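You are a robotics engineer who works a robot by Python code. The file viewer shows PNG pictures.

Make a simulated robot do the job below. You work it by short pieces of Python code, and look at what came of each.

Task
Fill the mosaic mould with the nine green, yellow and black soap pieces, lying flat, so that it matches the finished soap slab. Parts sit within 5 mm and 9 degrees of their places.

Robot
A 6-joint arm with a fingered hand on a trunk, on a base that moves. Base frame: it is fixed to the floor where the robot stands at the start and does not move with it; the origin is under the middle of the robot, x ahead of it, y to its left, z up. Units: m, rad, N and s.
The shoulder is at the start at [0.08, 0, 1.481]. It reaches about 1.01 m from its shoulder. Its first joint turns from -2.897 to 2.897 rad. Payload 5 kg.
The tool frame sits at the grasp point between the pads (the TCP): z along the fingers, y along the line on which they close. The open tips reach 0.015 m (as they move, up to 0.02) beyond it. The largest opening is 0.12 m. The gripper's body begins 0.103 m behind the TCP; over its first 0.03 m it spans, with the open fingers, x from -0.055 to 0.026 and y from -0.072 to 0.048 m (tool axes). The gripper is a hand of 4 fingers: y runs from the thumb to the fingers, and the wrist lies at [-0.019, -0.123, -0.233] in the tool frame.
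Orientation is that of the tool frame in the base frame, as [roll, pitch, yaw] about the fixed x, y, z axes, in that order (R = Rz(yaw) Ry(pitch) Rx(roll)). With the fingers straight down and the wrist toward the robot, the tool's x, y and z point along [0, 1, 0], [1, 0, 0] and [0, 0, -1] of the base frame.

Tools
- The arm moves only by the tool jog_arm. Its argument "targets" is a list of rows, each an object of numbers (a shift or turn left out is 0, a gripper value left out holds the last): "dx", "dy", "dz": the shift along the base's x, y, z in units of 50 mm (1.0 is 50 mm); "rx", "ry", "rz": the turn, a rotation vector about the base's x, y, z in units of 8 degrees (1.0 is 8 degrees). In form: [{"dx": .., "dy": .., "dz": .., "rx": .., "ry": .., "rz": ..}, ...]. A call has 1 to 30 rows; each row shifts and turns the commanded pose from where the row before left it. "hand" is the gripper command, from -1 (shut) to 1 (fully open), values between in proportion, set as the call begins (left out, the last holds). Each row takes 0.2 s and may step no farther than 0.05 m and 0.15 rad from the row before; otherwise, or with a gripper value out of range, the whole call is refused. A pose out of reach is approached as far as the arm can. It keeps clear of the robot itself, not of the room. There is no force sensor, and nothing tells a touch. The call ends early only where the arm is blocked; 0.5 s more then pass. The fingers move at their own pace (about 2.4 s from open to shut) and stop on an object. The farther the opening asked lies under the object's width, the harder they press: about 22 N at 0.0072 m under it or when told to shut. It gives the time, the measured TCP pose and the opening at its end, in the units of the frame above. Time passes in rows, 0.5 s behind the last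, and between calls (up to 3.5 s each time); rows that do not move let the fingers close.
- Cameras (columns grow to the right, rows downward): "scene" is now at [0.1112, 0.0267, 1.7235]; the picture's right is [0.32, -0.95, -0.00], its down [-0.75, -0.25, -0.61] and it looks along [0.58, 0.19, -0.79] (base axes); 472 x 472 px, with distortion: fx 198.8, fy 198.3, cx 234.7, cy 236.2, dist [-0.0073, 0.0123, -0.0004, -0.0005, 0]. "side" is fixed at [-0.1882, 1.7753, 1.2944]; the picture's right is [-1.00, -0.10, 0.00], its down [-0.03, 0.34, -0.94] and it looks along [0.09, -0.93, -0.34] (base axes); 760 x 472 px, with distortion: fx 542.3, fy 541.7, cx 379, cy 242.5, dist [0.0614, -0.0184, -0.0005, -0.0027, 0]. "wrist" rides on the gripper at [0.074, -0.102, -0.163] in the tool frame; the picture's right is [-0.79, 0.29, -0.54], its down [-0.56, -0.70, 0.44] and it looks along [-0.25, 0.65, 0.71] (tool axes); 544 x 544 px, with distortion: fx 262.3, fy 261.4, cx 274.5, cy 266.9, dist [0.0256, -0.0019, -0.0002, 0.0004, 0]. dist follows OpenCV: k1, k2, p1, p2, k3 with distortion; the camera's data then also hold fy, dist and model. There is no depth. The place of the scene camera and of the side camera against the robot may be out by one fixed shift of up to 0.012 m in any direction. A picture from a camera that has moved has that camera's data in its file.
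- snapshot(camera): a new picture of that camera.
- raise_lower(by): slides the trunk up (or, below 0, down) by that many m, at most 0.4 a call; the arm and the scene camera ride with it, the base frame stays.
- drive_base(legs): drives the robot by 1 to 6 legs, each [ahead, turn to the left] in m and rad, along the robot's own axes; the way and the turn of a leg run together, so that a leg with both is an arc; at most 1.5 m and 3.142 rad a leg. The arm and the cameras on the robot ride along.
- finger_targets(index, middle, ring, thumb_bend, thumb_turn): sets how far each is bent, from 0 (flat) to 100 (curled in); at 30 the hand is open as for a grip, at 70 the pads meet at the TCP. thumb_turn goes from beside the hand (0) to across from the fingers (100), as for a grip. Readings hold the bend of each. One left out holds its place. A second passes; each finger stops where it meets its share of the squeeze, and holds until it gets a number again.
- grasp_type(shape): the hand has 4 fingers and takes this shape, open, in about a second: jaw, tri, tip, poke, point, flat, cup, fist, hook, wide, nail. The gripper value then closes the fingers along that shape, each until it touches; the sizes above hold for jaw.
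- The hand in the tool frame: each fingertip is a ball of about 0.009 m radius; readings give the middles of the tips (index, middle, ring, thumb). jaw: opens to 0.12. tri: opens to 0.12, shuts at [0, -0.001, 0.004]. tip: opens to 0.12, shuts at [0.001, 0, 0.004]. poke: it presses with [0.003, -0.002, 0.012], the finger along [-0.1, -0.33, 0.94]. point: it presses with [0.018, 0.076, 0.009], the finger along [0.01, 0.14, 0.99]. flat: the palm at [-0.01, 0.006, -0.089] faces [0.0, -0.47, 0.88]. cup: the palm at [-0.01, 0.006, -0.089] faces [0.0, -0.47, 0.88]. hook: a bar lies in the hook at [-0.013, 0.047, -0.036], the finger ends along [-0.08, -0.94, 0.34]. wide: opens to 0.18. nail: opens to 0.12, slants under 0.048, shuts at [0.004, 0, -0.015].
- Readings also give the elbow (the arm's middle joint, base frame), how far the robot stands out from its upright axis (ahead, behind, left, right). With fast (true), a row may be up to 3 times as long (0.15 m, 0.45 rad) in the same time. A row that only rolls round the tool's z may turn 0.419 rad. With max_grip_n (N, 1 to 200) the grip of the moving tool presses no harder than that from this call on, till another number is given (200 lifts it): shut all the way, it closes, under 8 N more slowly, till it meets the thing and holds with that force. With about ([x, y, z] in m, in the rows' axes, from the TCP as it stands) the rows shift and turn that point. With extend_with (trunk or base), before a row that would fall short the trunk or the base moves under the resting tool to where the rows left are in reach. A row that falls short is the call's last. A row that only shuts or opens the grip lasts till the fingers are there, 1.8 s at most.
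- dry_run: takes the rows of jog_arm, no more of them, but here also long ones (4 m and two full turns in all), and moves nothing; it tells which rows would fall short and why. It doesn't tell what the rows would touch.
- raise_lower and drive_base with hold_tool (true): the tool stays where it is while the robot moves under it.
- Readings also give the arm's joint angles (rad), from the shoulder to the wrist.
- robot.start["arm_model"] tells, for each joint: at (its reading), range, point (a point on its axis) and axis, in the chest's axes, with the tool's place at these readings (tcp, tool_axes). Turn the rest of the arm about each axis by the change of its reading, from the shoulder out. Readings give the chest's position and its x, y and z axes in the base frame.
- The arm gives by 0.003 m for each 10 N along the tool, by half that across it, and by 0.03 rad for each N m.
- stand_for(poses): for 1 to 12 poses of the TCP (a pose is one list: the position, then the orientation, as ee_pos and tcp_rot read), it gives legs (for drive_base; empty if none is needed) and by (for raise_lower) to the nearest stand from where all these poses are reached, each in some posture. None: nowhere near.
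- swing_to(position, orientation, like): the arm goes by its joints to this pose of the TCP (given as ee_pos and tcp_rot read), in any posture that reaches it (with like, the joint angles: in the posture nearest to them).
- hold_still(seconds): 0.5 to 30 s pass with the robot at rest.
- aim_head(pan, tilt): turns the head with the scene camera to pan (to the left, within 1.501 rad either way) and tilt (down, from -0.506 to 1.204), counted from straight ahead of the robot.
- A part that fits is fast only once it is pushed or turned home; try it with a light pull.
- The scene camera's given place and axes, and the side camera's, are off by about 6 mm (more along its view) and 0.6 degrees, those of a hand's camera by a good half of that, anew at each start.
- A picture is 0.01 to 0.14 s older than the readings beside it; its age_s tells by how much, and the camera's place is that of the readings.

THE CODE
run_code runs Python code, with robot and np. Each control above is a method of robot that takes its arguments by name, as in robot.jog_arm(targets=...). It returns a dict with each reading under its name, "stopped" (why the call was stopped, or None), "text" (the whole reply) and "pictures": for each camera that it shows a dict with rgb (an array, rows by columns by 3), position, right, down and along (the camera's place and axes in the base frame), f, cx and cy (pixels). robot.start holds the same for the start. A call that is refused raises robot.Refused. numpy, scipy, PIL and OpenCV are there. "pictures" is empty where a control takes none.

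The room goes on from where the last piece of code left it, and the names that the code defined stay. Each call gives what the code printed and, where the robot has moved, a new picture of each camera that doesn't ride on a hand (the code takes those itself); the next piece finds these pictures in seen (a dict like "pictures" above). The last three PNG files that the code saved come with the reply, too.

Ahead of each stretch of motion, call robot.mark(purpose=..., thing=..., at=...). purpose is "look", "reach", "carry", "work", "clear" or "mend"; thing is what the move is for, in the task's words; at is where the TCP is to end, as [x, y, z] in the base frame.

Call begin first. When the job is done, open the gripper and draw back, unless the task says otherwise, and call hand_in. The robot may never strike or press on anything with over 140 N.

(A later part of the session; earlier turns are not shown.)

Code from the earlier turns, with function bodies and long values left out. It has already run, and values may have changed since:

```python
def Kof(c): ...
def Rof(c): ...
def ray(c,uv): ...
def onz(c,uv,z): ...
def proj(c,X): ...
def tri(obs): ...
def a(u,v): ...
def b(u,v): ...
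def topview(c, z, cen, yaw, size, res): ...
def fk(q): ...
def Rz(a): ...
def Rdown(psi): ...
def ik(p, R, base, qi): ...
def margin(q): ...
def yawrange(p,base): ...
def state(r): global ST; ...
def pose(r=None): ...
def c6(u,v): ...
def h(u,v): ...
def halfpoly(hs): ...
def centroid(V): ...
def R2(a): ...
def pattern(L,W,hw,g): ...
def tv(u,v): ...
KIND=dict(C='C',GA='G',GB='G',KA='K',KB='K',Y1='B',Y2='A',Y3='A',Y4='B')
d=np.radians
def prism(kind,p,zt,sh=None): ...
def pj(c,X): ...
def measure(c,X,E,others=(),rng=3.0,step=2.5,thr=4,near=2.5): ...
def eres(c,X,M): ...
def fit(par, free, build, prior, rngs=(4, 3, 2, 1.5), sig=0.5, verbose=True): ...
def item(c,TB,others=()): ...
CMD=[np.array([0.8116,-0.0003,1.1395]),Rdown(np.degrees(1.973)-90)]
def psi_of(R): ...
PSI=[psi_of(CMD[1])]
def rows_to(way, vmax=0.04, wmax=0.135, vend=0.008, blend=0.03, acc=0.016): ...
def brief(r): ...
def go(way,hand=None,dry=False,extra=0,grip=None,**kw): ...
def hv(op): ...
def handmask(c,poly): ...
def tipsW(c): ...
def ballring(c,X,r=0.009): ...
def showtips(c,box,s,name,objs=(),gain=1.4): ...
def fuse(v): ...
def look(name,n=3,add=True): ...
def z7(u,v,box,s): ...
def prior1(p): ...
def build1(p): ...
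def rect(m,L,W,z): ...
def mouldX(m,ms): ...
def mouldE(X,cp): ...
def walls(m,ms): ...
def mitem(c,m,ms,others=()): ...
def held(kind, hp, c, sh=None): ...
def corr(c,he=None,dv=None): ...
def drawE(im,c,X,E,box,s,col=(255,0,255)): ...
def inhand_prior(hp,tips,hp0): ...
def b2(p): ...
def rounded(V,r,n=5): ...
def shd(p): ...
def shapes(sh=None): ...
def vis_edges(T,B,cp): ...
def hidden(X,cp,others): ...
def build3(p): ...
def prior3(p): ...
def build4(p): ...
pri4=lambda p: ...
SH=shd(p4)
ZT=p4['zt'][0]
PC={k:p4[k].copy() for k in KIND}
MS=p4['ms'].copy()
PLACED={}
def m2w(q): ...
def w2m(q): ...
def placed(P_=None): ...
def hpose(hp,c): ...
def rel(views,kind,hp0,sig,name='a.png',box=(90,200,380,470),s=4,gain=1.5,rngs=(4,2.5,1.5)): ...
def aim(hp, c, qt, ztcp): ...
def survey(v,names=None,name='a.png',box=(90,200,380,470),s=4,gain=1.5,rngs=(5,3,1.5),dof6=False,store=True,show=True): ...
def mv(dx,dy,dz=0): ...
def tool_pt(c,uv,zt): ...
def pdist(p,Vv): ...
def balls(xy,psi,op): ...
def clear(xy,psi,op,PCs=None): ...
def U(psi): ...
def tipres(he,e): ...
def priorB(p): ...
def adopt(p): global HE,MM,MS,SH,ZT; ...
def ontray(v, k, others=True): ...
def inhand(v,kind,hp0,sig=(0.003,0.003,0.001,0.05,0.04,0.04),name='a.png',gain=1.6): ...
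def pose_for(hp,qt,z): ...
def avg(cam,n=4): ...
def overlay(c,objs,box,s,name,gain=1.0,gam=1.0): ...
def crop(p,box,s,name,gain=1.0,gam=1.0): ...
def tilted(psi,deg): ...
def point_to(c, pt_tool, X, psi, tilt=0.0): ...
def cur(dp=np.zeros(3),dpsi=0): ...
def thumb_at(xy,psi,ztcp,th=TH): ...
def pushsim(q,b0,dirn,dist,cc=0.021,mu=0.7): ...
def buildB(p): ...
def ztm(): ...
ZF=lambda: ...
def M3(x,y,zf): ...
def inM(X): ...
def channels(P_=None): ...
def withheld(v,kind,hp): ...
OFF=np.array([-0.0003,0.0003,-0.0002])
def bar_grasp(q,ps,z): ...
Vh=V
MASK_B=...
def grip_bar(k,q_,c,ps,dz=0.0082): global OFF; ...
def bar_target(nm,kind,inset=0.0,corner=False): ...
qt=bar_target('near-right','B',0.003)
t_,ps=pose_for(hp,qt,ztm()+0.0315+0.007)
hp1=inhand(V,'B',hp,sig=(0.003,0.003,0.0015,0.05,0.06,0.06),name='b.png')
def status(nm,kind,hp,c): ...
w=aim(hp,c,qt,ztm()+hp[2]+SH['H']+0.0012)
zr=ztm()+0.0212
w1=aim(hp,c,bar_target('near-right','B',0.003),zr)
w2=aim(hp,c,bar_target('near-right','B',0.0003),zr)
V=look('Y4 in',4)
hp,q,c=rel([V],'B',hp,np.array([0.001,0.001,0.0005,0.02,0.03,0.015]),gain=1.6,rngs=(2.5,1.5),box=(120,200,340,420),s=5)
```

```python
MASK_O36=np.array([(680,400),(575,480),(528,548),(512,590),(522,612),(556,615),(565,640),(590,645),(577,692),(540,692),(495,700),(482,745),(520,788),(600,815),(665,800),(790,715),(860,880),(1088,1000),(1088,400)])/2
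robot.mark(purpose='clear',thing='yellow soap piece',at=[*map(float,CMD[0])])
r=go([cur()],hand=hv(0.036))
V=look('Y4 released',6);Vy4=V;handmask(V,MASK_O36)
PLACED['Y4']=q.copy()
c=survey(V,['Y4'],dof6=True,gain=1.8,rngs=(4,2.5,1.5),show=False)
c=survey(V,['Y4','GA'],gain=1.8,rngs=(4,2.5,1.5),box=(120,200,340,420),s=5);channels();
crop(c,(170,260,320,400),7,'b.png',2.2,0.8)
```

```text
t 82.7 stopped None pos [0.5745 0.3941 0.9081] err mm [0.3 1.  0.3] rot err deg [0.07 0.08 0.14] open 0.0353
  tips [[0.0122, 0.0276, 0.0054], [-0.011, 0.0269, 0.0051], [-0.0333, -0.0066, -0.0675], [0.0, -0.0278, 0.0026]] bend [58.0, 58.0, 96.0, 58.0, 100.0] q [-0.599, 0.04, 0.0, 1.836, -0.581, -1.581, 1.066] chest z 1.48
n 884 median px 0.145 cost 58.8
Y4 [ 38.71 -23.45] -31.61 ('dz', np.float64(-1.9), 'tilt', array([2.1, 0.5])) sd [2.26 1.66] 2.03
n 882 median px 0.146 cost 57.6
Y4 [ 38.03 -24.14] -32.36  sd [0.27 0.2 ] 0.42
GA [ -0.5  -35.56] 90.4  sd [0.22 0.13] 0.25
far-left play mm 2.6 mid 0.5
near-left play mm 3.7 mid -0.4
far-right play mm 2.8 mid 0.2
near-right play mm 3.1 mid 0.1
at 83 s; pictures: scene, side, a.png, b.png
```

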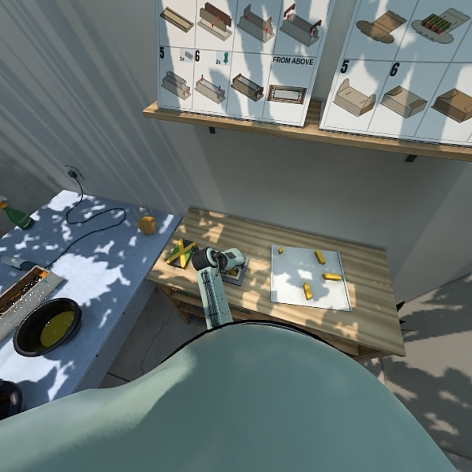

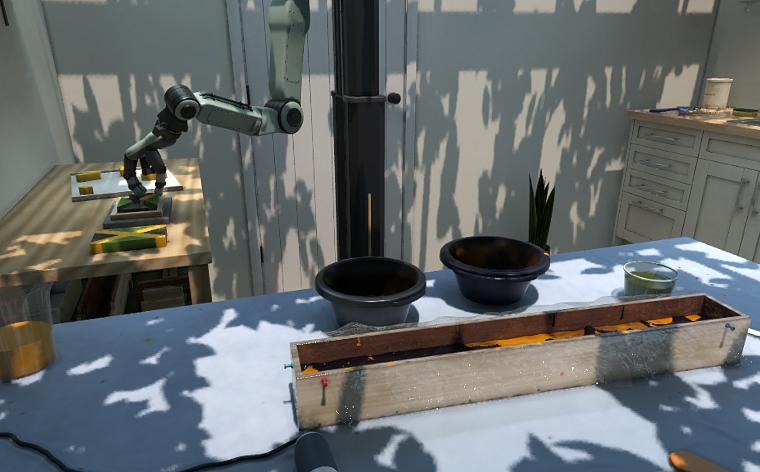

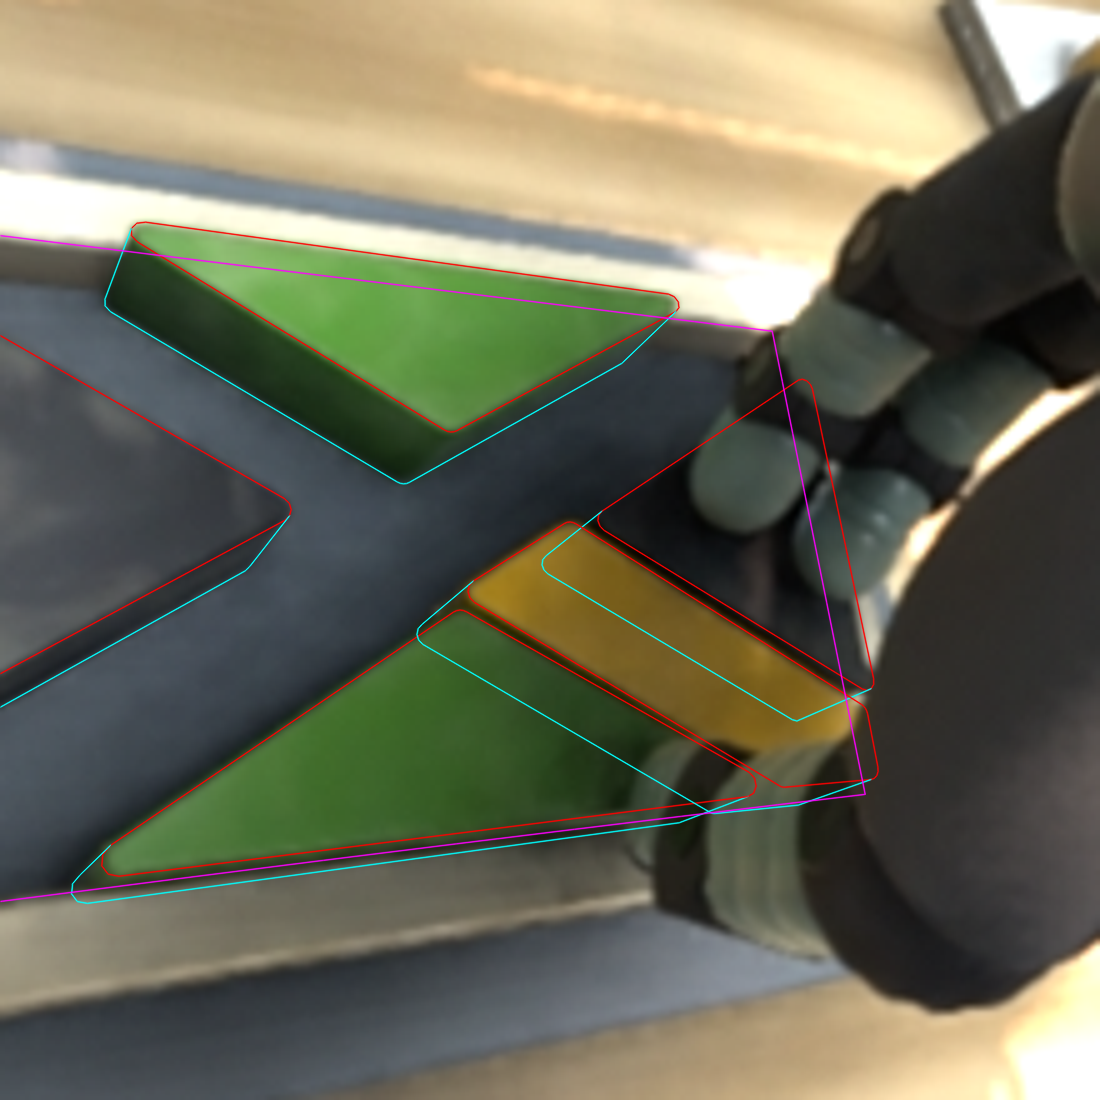

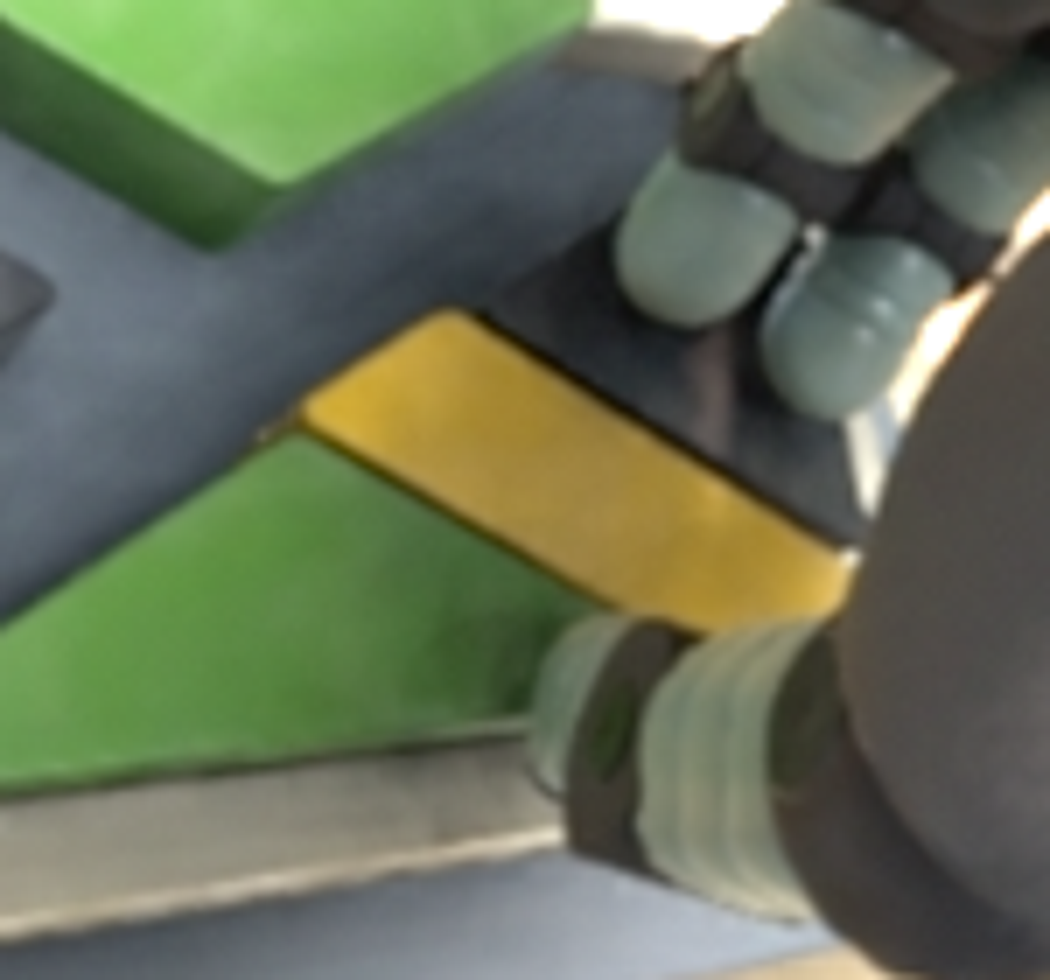

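```python
def to_hover(k,ps,z=0.04,first=None):
    tgt=np.r_[PC[k][:2]+U(ps)*0.001,ZT+z]
    robot.mark(purpose='reach',thing='yellow soap piece',at=[*map(float,tgt[:2]),float(ZT+0.008)])
    p=CMD[0].copy();dv_=(p-tgt)*[1,1,0];dv_/=np.linalg.norm(dv_);dps=np.sign(PSI[0]-ps)*min(4,abs(PSI[0]-ps)/4)
    r=go([(p+[0,0,0.035],PSI[0]),(tgt+dv_*0.035+[0,0,0.025],ps+dps),(tgt-OFF,ps)],blend=0.03,acc=0.012)
    V=look(k+' hover');handmask(V,MASK_O36)
    q_,hp_,c=ontray(V,k)
    showtips(c,(0,0,544,544),2,'a.png',[prism(KIND[j],PC[j],ZT) for j in PC]+list(placed().values()),1.0)
    return V,q_,c
Vh,q_,c=to_hover('Y1',np.degrees(PC['Y1'][2])-90)
```

```text
t 86.3 stopped None pos [0.9194 0.1144 0.9164] err mm [-0.1 -0.7  0.3] rot err deg [-0.2   0.21  0.16] open 0.036
  tips [[0.0122, 0.0276, 0.0054], [-0.011, 0.0269, 0.0051], [-0.032, -0.0084, -0.0657], [0.0, -0.0278, 0.0026]] bend [58.0, 58.0, 95.0, 58.0, 100.0] q [0.209, 0.539, 0.0, 1.14, -0.504, -1.271, 0.922] chest z 1.48
n 93 median px 0.103 cost 5.0
Y1 [0.9184 0.1166 0.8981] moved mm [0.2 0.1] deg 0.3 hp [ 0.6 -2.1 40.6] 90.2 act-cmd [ 0.3 -0.2  0.6]
at 86 s; pictures: scene, side, a.png
```

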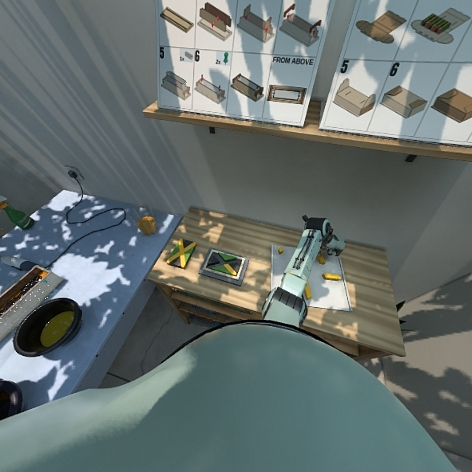

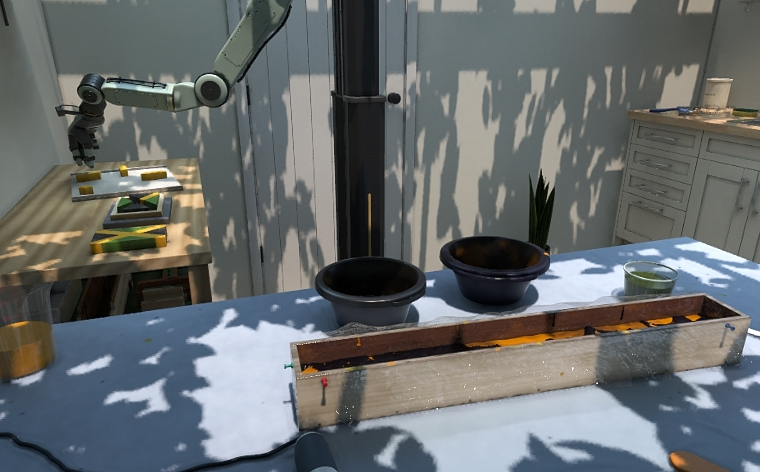

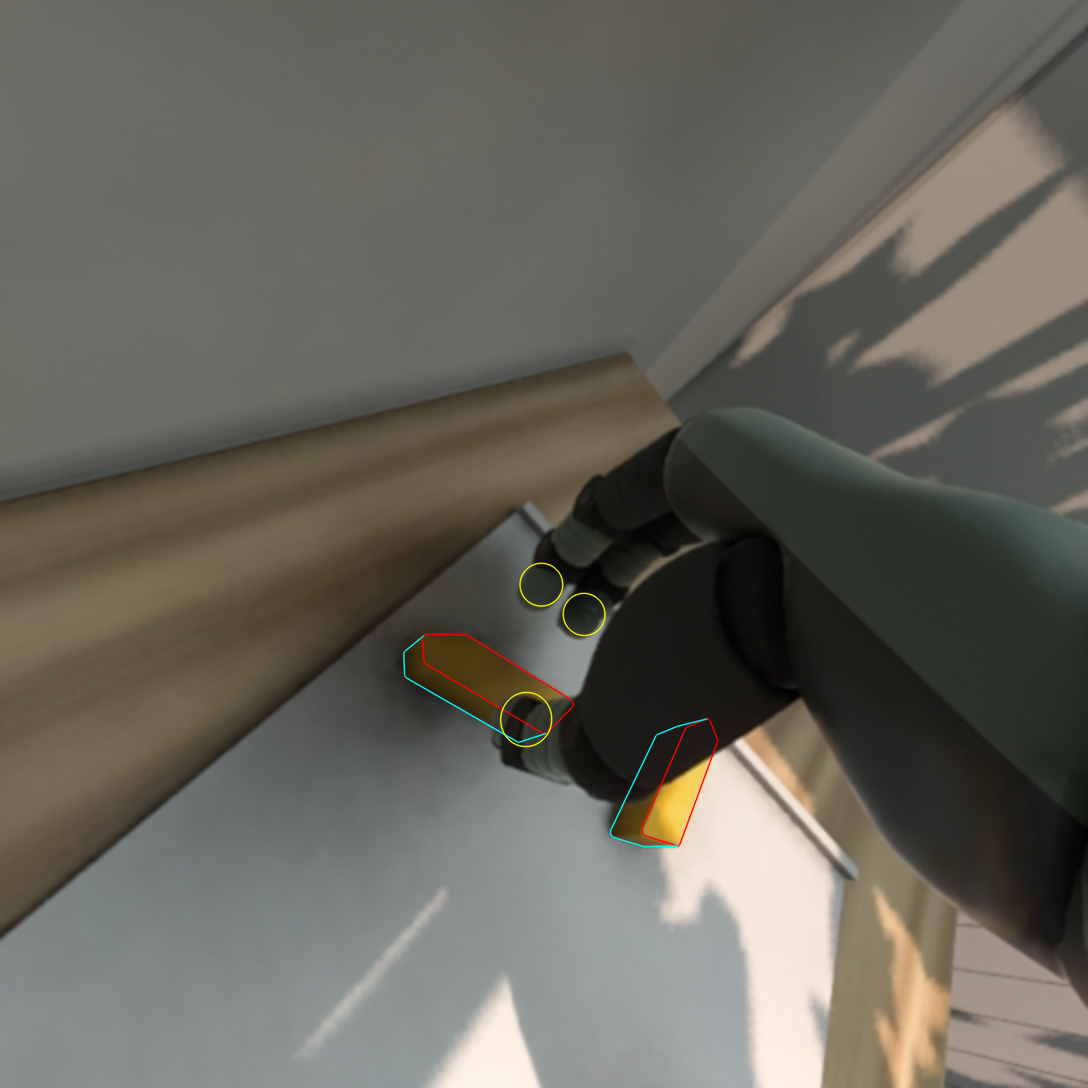

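```python
def carry_bar(k,nm,hp,inset=0.002):
    qt=bar_target(nm,KIND[k],inset)
    t_,ps=pose_for(hp,qt,ztm()+hp[2]+SH['H']+0.005);print(t_,ps)
    robot.mark(purpose='carry',thing='yellow soap piece',at=[*map(float,t_[:2]),float(ztm()+0.021)])
    del PC[k];p=CMD[0].copy();dv_=(p-t_)*[1,1,0];dv_/=np.linalg.norm(dv_);dps=np.sign(PSI[0]-ps)*2
    r=go([(p+[0,0,0.06],PSI[0]),(t_+dv_*0.015+[0,0,0.024],ps+dps),(t_-np.array([0.0004,0.0004,-0.0003]),ps)],blend=0.035,acc=0.012,vend=0.005)
    V=look(k+' over slot',6);handmask(V,MASK_B)
    hp,q,c=rel([V],KIND[k],hp,np.array([0.002,0.002,0.0008,0.04,0.04,0.03]),gain=1.6,rngs=(4,2,1.5),box=(140,230,380,470),s=5)
    status(nm,KIND[k],hp,c)
    return V,hp,q,c
Vg,q_,hp,c=grip_bar('Y1',q_,c,np.degrees(q_[2])-90,dz=0.0085)
assert 0.013<ST['opening']<0.022 and np.abs(hp[:2]).max()<0.004
V,hp,q,c=carry_bar('Y1','far-left',hp)
```

```text
t 87.3 stopped None pos [0.9199 0.1172 0.8836] err mm [ 0.6  1.5 -0.7] rot err deg [-0.28  0.11 -0.18] open 0.036
  tips [[0.0122, 0.0276, 0.0054], [-0.011, 0.0269, 0.0051], [-0.032, -0.0084, -0.0657], [0.0, -0.0278, 0.0026]] bend [58.0, 58.0, 95.0, 58.0, 100.0] q [0.208, 0.543, 0.0, 1.038, -0.522, -1.185, 0.974] chest z 1.48
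t 88.6 stopped None pos [0.9199 0.1172 0.8832] err mm [ 0.6  1.5 -1.1] rot err deg [-0.28  0.11 -0.18] open 0.0171
  tips [[0.0113, 0.0144, 0.0057], [-0.0109, 0.0159, 0.0036], [-0.032, -0.0082, -0.0668], [-0.001, -0.0213, 0.0029]] bend [66.0, 66.0, 96.0, 62.0, 100.0] q [0.208, 0.543, 0.0, 1.037, -0.524, -1.183, 0.974] chest z 1.48
n 108 median px 0.113 cost 4.0
Y1 [0.9176 0.1178 0.9094] moved mm [-0.8  1.2] deg 0.6 hp [-0.1 -3.3  8.6] 90.8 act-cmd [0.9 0.1 0.4]
[0.591  0.4881 0.9225] -9.190663830344675
t 92.7 stopped None pos [0.5912 0.4887 0.9219] err mm [ 0.6  1.  -0.9] rot err deg [-0.05  0.04 -0.08] open 0.0146
  tips [[0.0125, 0.0146, 0.0054], [-0.0109, 0.016, 0.0057], [-0.0338, -0.005, -0.0785], [-0.0003, -0.0208, 0.0042]] bend [65.0, 65.0, 100.0, 63.0, 100.0] q [-0.675, 0.265, 0.0, 1.588, -0.604, -1.606, 1.14] chest z 1.48
n 665 median px 0.197 cost 44.2
hp mm [ 0.3 -2.2  8.7] deg [91.7  2.1  0.1] sd [0.3 0.5 0.7] [0.9 1.  1.2] dv [ 0.9  0.7 -0.2  0.1  0.9 -2.2]
in mould frame mm [-39.09  26.86] yaw 149.26 bottom over floor 29.0 30.1 act-cmd [ 1.5  0.6 -0.1]
tips in mould frame [array([-40.4,  47.6,  46.3]), array([-19.9,  36.3,  46. ]), array([-48.5,  10.9,  47.6])] (z: ball bottom over floor)
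gap to green -0.2, to black 2.1, to end wall 1.4, to long wall -0.2, bottom over floor 27.2
at 93 s; pictures: scene, side, b.png, a.png
```

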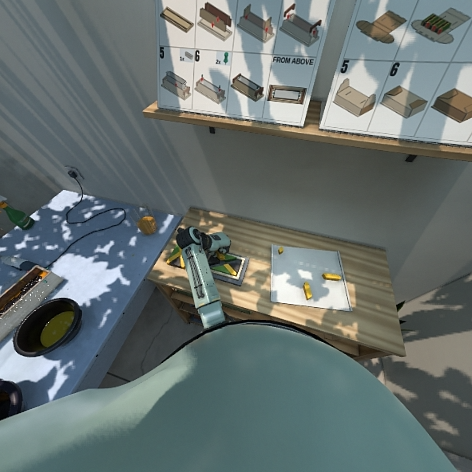

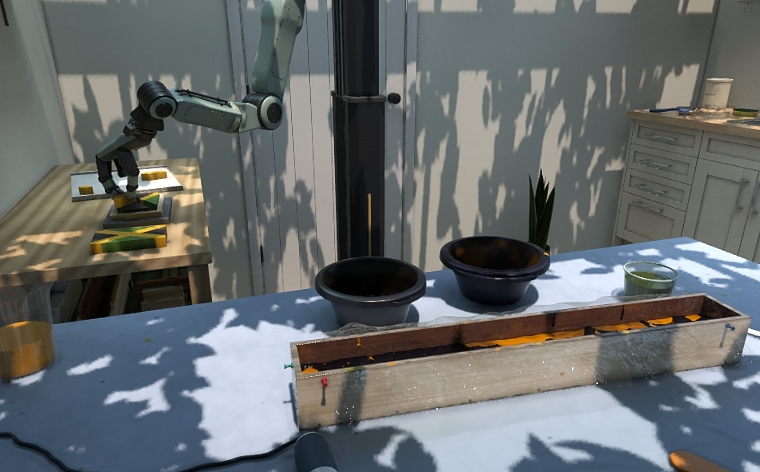

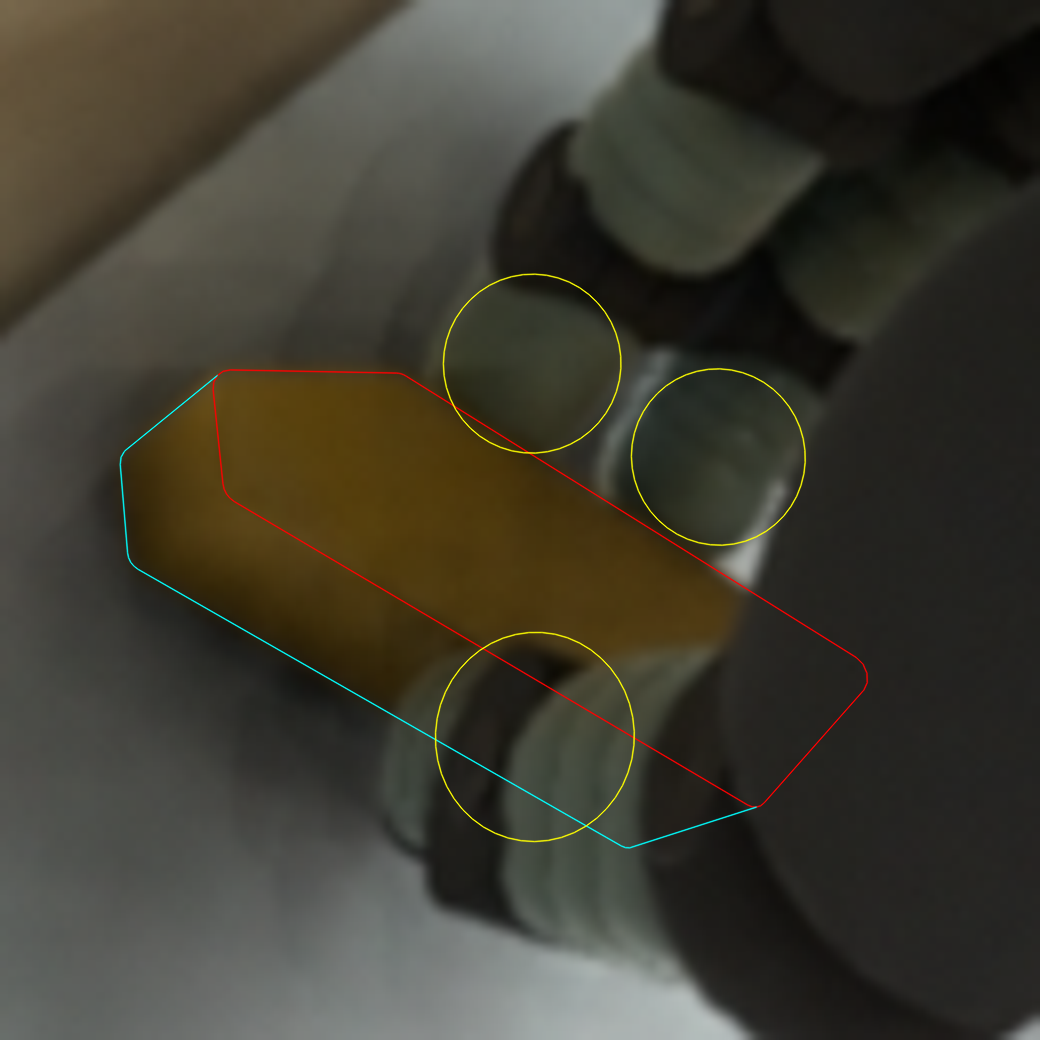

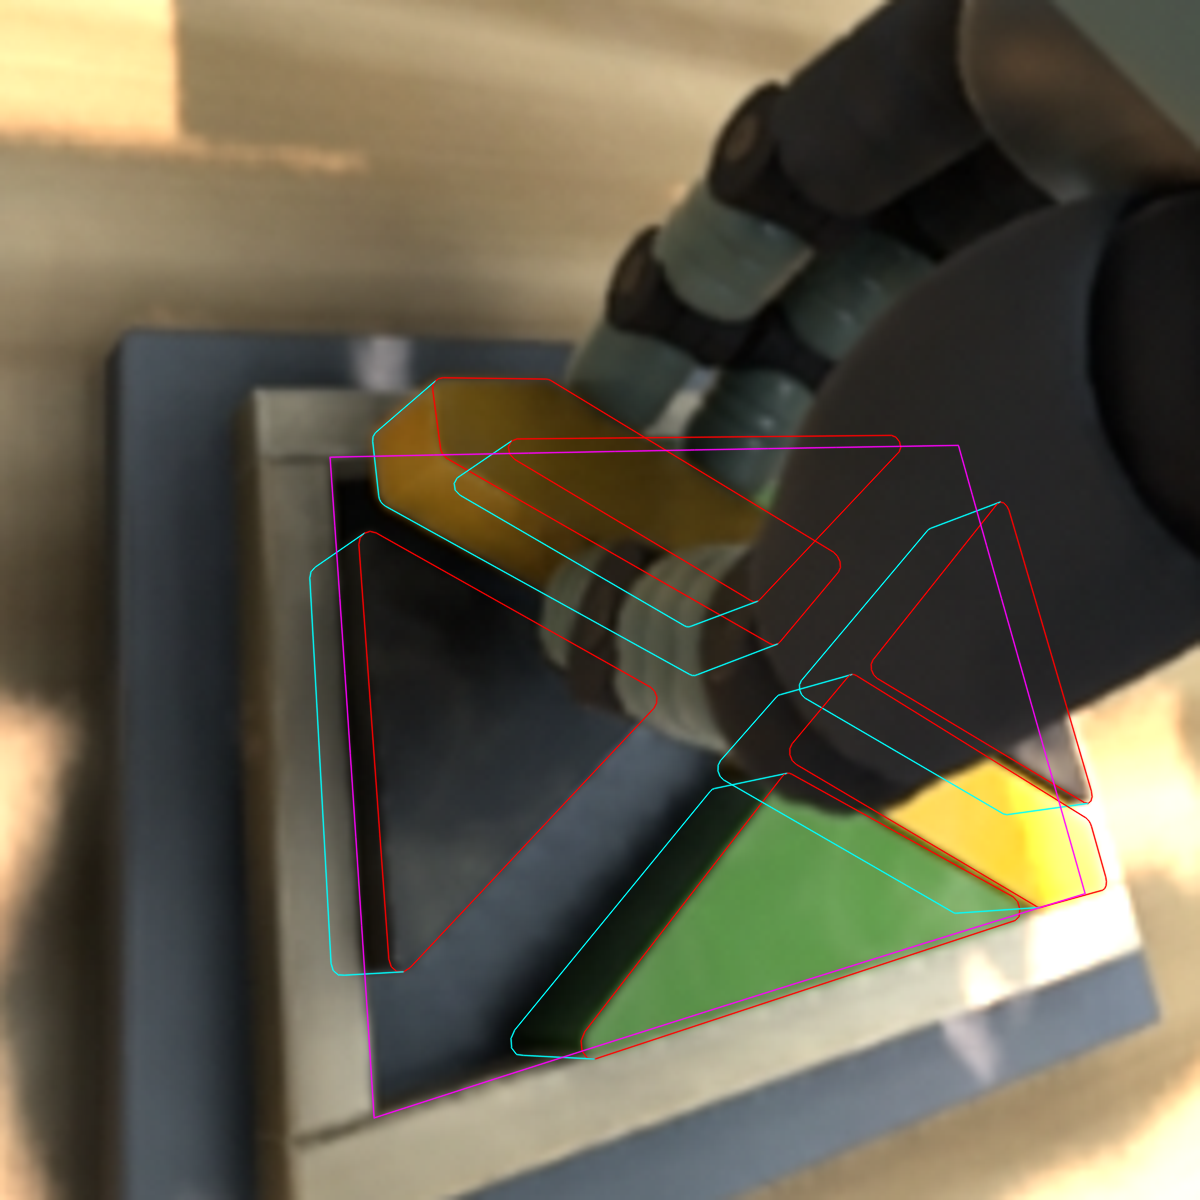

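```python
def aim(hp,c,qt,ztcp,hf=0.8):
    X,Rp=hpose(hp,c);w=m2w(qt);da=(w[2]-np.arctan2(Rp[1,0],Rp[0,0])+np.pi)%(2*np.pi)-np.pi
    Xm=X-Rp[:,2]*SH['H']*hf
    t=np.r_[w[:2]-R2(da)@(Xm-c['tcp'])[:2],ztcp]
    return t-(c['tcp']-CMD[0]),PSI[0]+np.degrees(da)
BOX=(140,230,380,470)
def recheck(k,nm,hp,tag):
    V=look(k+' '+tag,4);handmask(V,MASK_B)
    hp,q,c=rel([V],KIND[k],hp,np.array([0.001,0.001,0.0005,0.02,0.025,0.015]),gain=1.6,rngs=(2.5,1.5),box=BOX,s=5)
    return V,hp,q,c,status(nm,KIND[k],hp,c)
def mouth(k,nm,hp,c,inset=0.002):
    go([aim(hp,c,bar_target(nm,KIND[k],inset),ztm()+hp[2]+SH['H']+0.0012,1.0)],vend=0.003,acc=0.005)
    return recheck(k,nm,hp,'mouth')
def insert(k,nm,hp,c,inset=0.002):
    go([aim(hp,c,bar_target(nm,KIND[k],inset),ztm()+0.0212)],vend=0.002,acc=0.003,vmax=0.006,wmax=0.03)
    return recheck(k,nm,hp,'in')
V,hp,q,c,o=mouth('Y1','far-left',hp,c)
if min(o[:2])>0.45: V,hp,q,c,o=insert('Y1','far-left',hp,c)
```

```text
t 93.5 stopped None pos [0.5901 0.4871 0.9191] err mm [0.8 0.1 0.2] rot err deg [-0.04  0.1   0.15] open 0.0146
  tips [[0.0125, 0.0146, 0.0054], [-0.0109, 0.016, 0.0057], [-0.0338, -0.005, -0.0785], [-0.0003, -0.0208, 0.0042]] bend [65.0, 65.0, 100.0, 63.0, 100.0] q [-0.677, 0.264, 0.0, 1.581, -0.607, -1.604, 1.155] chest z 1.48
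n 646 median px 0.179 cost 41.9
hp mm [ 0.4 -2.2  8.6] deg [91.6  2.4  0.3] sd [0.3 0.3 0.5] [0.6 0.8 0.7] dv [ 0.7  0.7  0.2  0.7  0.9 -1.4]
in mould frame mm [-38.95  25.51] yaw 148.68 bottom over floor 25.1 26.5 act-cmd [1.5 0.5 0.1]
tips in mould frame [array([-40. ,  46.2,  42.6]), array([-19.6,  34.6,  42.2]), array([-48.5,   9.5,  43.9])] (z: ball bottom over floor)
gap to green 1.2, to black 1.3, to end wall 1.6, to long wall 1.1, bottom over floor 23.4
t 94.6 stopped None pos [0.5897 0.4874 0.907 ] err mm [ 0.5  0.4 -0.4] rot err deg [-0.04  0.1   0.26] open 0.0154
  tips [[0.0115, 0.0148, 0.0061], [-0.0109, 0.016, 0.0057], [-0.0338, -0.005, -0.0785], [-0.0001, -0.0213, 0.0028]] bend [66.0, 65.0, 100.0, 63.0, 100.0] q [-0.677, 0.258, 0.0, 1.553, -0.607, -1.578, 1.175] chest z 1.48
n 659 median px 0.211 cost 47.7
hp mm [ 0.1 -2.3  8.6] deg [92.   1.8  0.2] sd [0.3 0.3 0.5] [0.7 1.1 0.7] dv [ 0.9  0.3 -0.1  0.4  1.  -1.6]
in mould frame mm [-38.89  24.86] yaw 149.07 bottom over floor 13.9 15.0 act-cmd [1.3 0.4 0.2]
tips in mould frame [array([-39.1,  45.4,  30.5]), array([-19.7,  34.2,  30.9]), array([-49. ,   8.8,  33.9])] (z: ball bottom over floor)
gap to green 1.3, to black 0.7, to end wall 1.7, to long wall 1.6, bottom over floor 12.1
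at 95 s; pictures: scene, side, a.png
```

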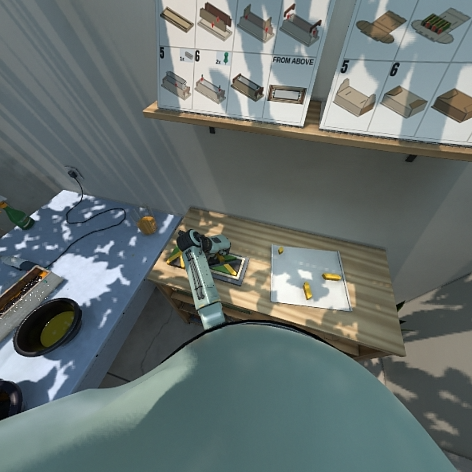

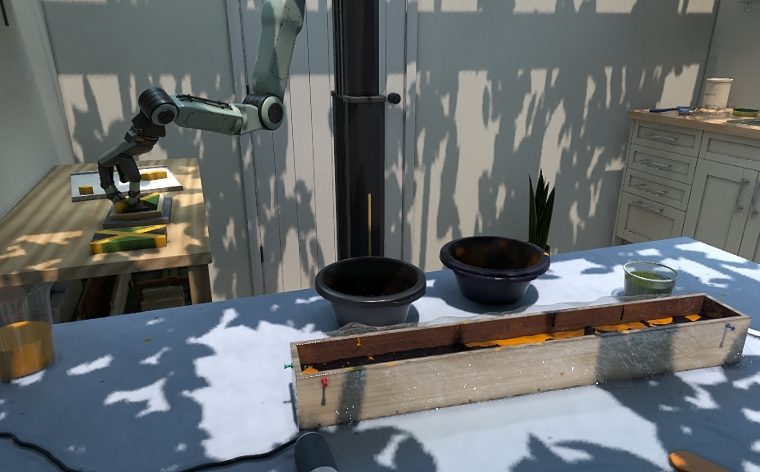

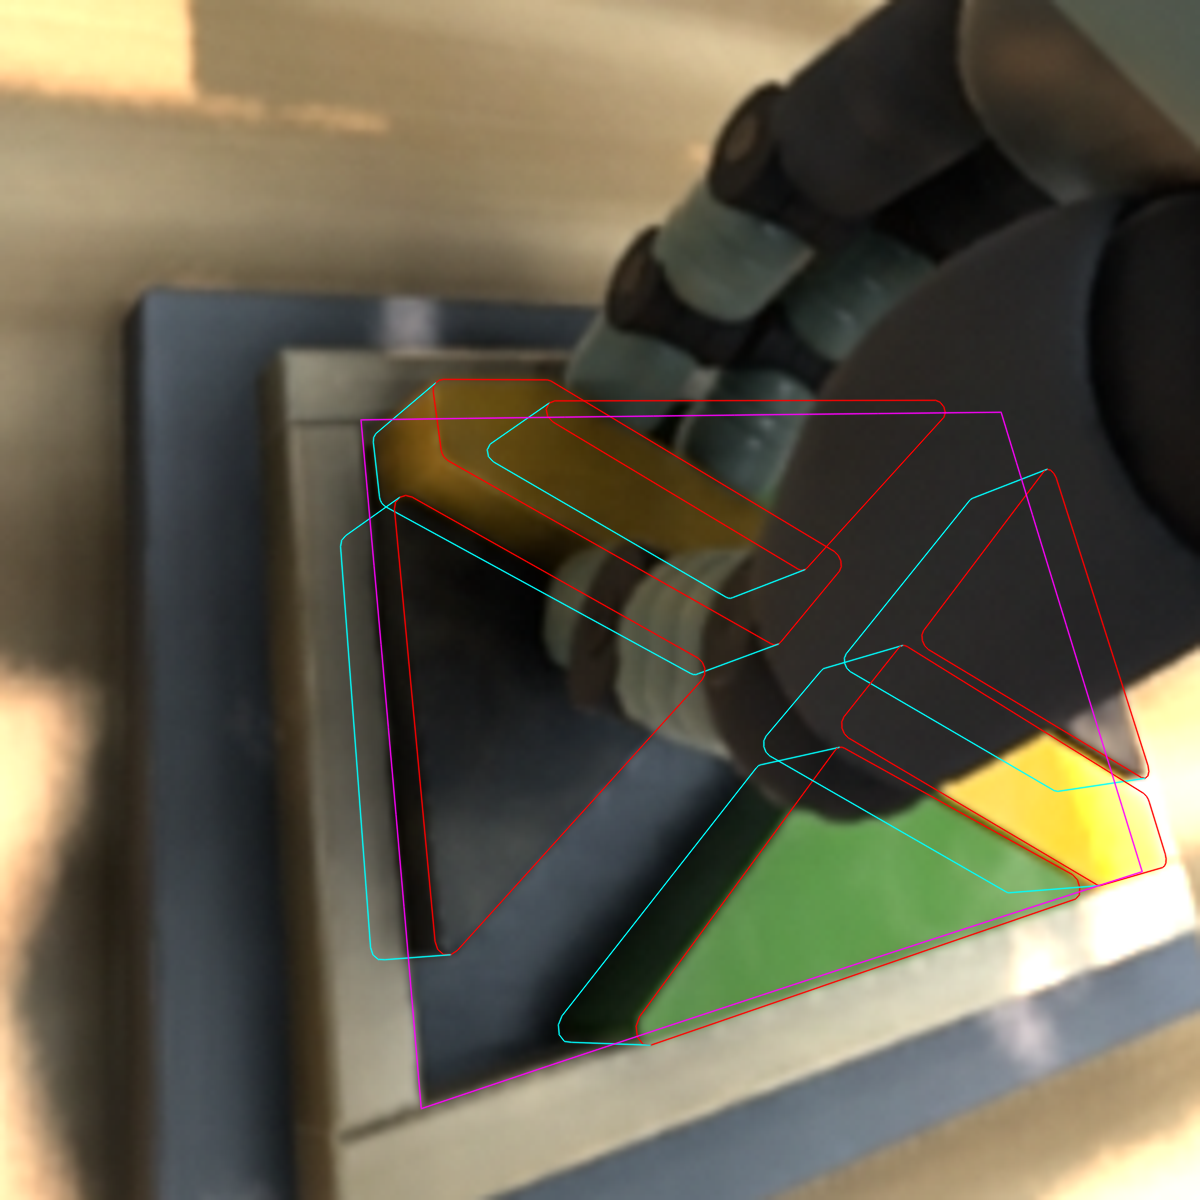

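```python
def release(k,q,names):
    robot.mark(purpose='clear',thing='yellow soap piece',at=[*map(float,CMD[0])])
    go([cur()],hand=hv(0.036))
    V=look(k+' released',6);handmask(V,MASK_O36)
    PLACED[k]=q.copy()
    c=survey(V,[k],dof6=True,gain=1.8,rngs=(5,2.5,1.5),show=False)
    c=survey(V,[k]+names,gain=1.8,rngs=(5,2.5,1.5),box=BOX,s=5);channels()
    crop(c,BOX,5,'b.png',2.2,0.8);return V,c
Vy1r,c=release('Y1',q,['KB'])
```

```text
t 96.0 stopped None pos [0.5894 0.4873 0.9069] err mm [ 0.2  0.3 -0.5] rot err deg [-0.04  0.1   0.26] open 0.0347
  tips [[0.0111, 0.0274, 0.0054], [-0.0113, 0.0267, 0.0057], [-0.0339, -0.0089, -0.0659], [-0.0005, -0.029, 0.0036]] bend [57.0, 58.0, 96.0, 58.0, 100.0] q [-0.677, 0.258, 0.0, 1.553, -0.606, -1.578, 1.173] chest z 1.48
n 637 median px 0.205 cost 44.0
Y1 [-40.17  26.05] 149.64 ('dz', np.float64(-1.1), 'tilt', array([ 0.7, -0.6])) sd [2.3  1.59] 2.29
n 649 median px 0.203 cost 41.9
Y1 [-40.71  25.55] 149.38  sd [0.36 0.24] 0.51
KB [-57.49   1.2 ] 0.81  sd [0.15 0.22] 0.42
far-left play mm 1.7 mid 1.0
near-left play mm 3.3 mid -0.2
far-right play mm 2.8 mid 0.2
near-right play mm 3.1 mid 0.1
at 96 s; pictures: scene, side, a.png, b.png
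```

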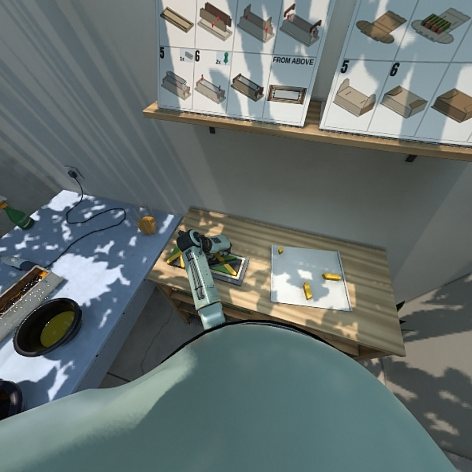

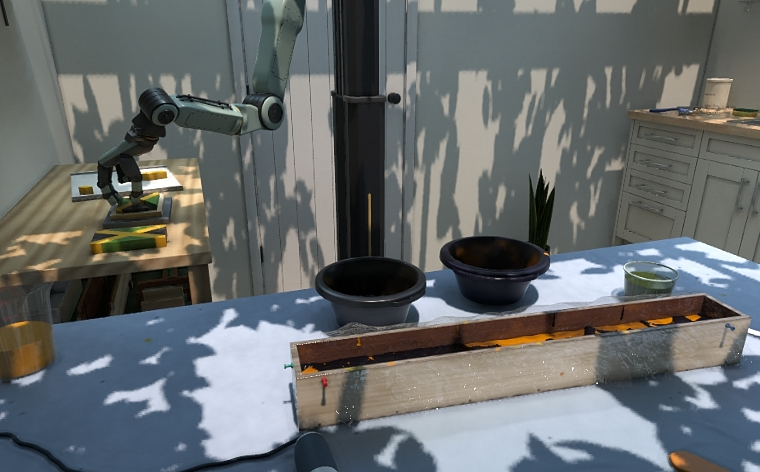

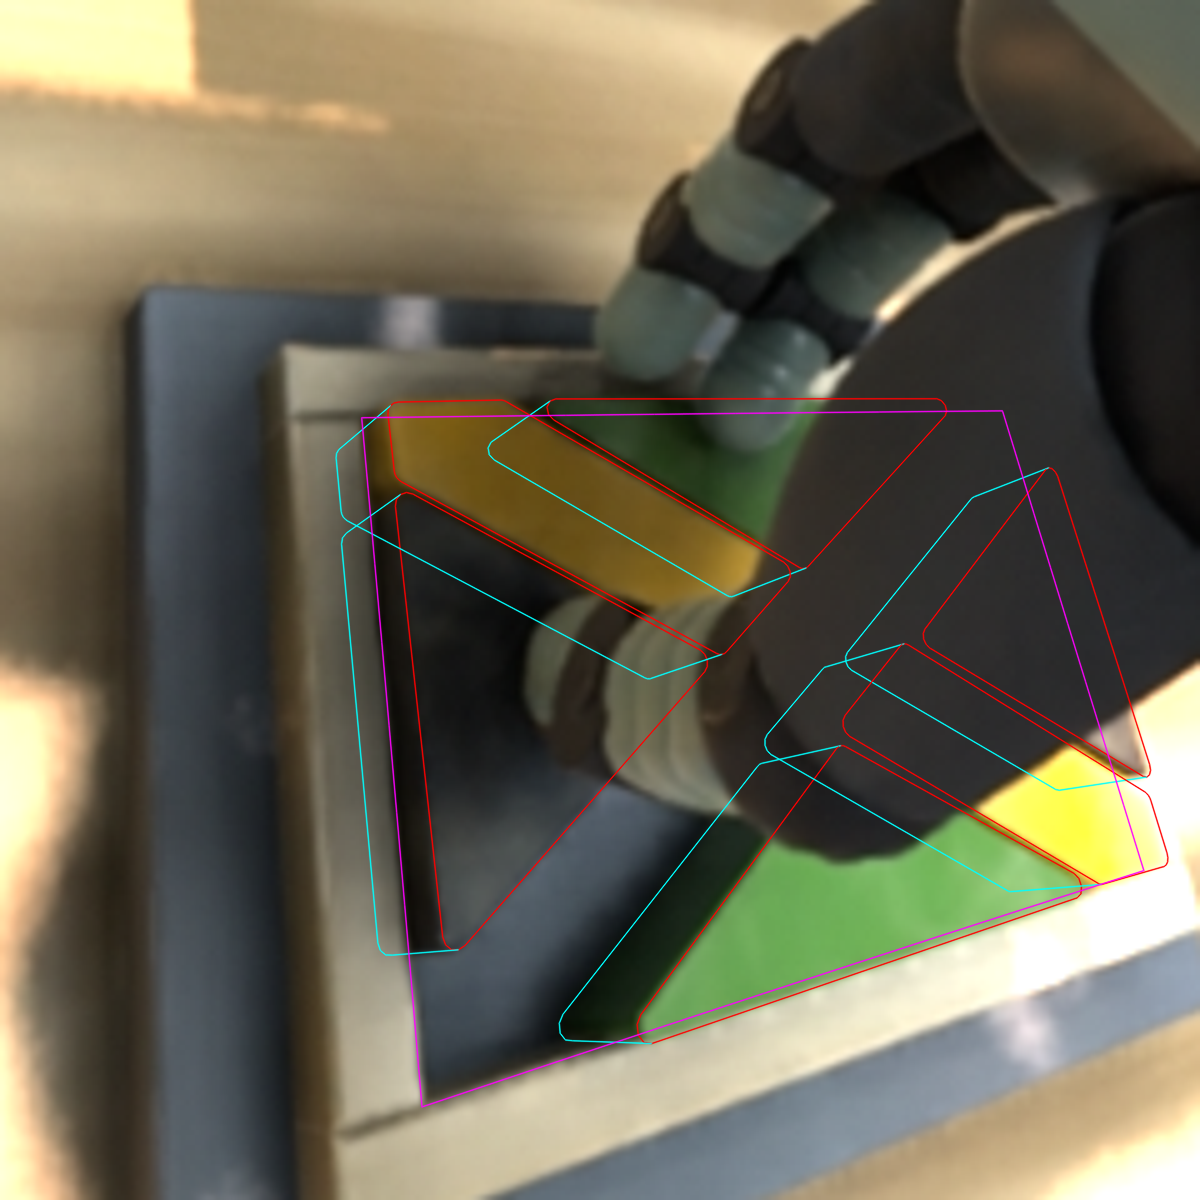

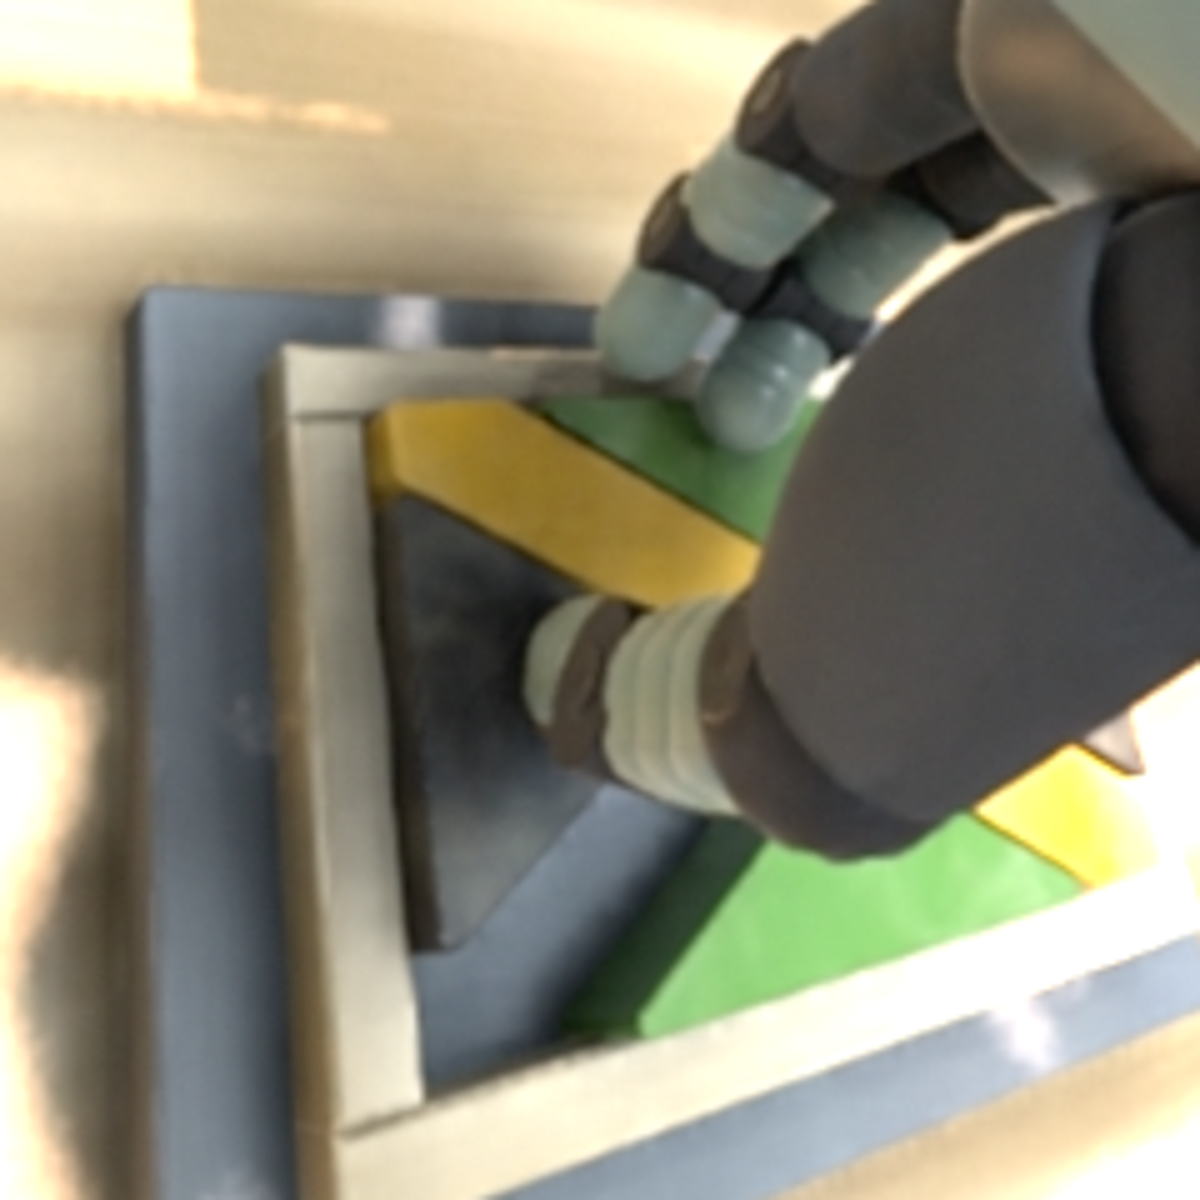

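```python
PLACED['KB']=np.array([-0.0578,0.0009,d(0.2)])
Vh,q_,c=to_hover('Y3',np.degrees(PC['Y3'][2])-90)
```

```text
t 99.5 stopped None pos [0.7239 0.0771 0.9159] err mm [-0.3 -0.7  0.1] rot err deg [-0.19 -0.1   0.27] open 0.0346
  tips [[0.0114, 0.0266, 0.0052], [-0.0113, 0.0267, 0.0057], [-0.0333, -0.009, -0.0656], [-0.0001, -0.028, 0.0047]] bend [58.0, 58.0, 95.0, 58.0, 100.0] q [0.18, 0.056, 0.0, 1.841, -0.543, -1.529, 0.944] chest z 1.48
n 96 median px 0.093 cost 5.6
Y3 [0.7232 0.079  0.7682] moved mm [-0.1  0.2] deg 0.2 hp [-0.3 -2.7 41.2] 89.9 act-cmd [ 1.  -0.5  1.5]
at 99 s; pictures: scene, side, a.png
```

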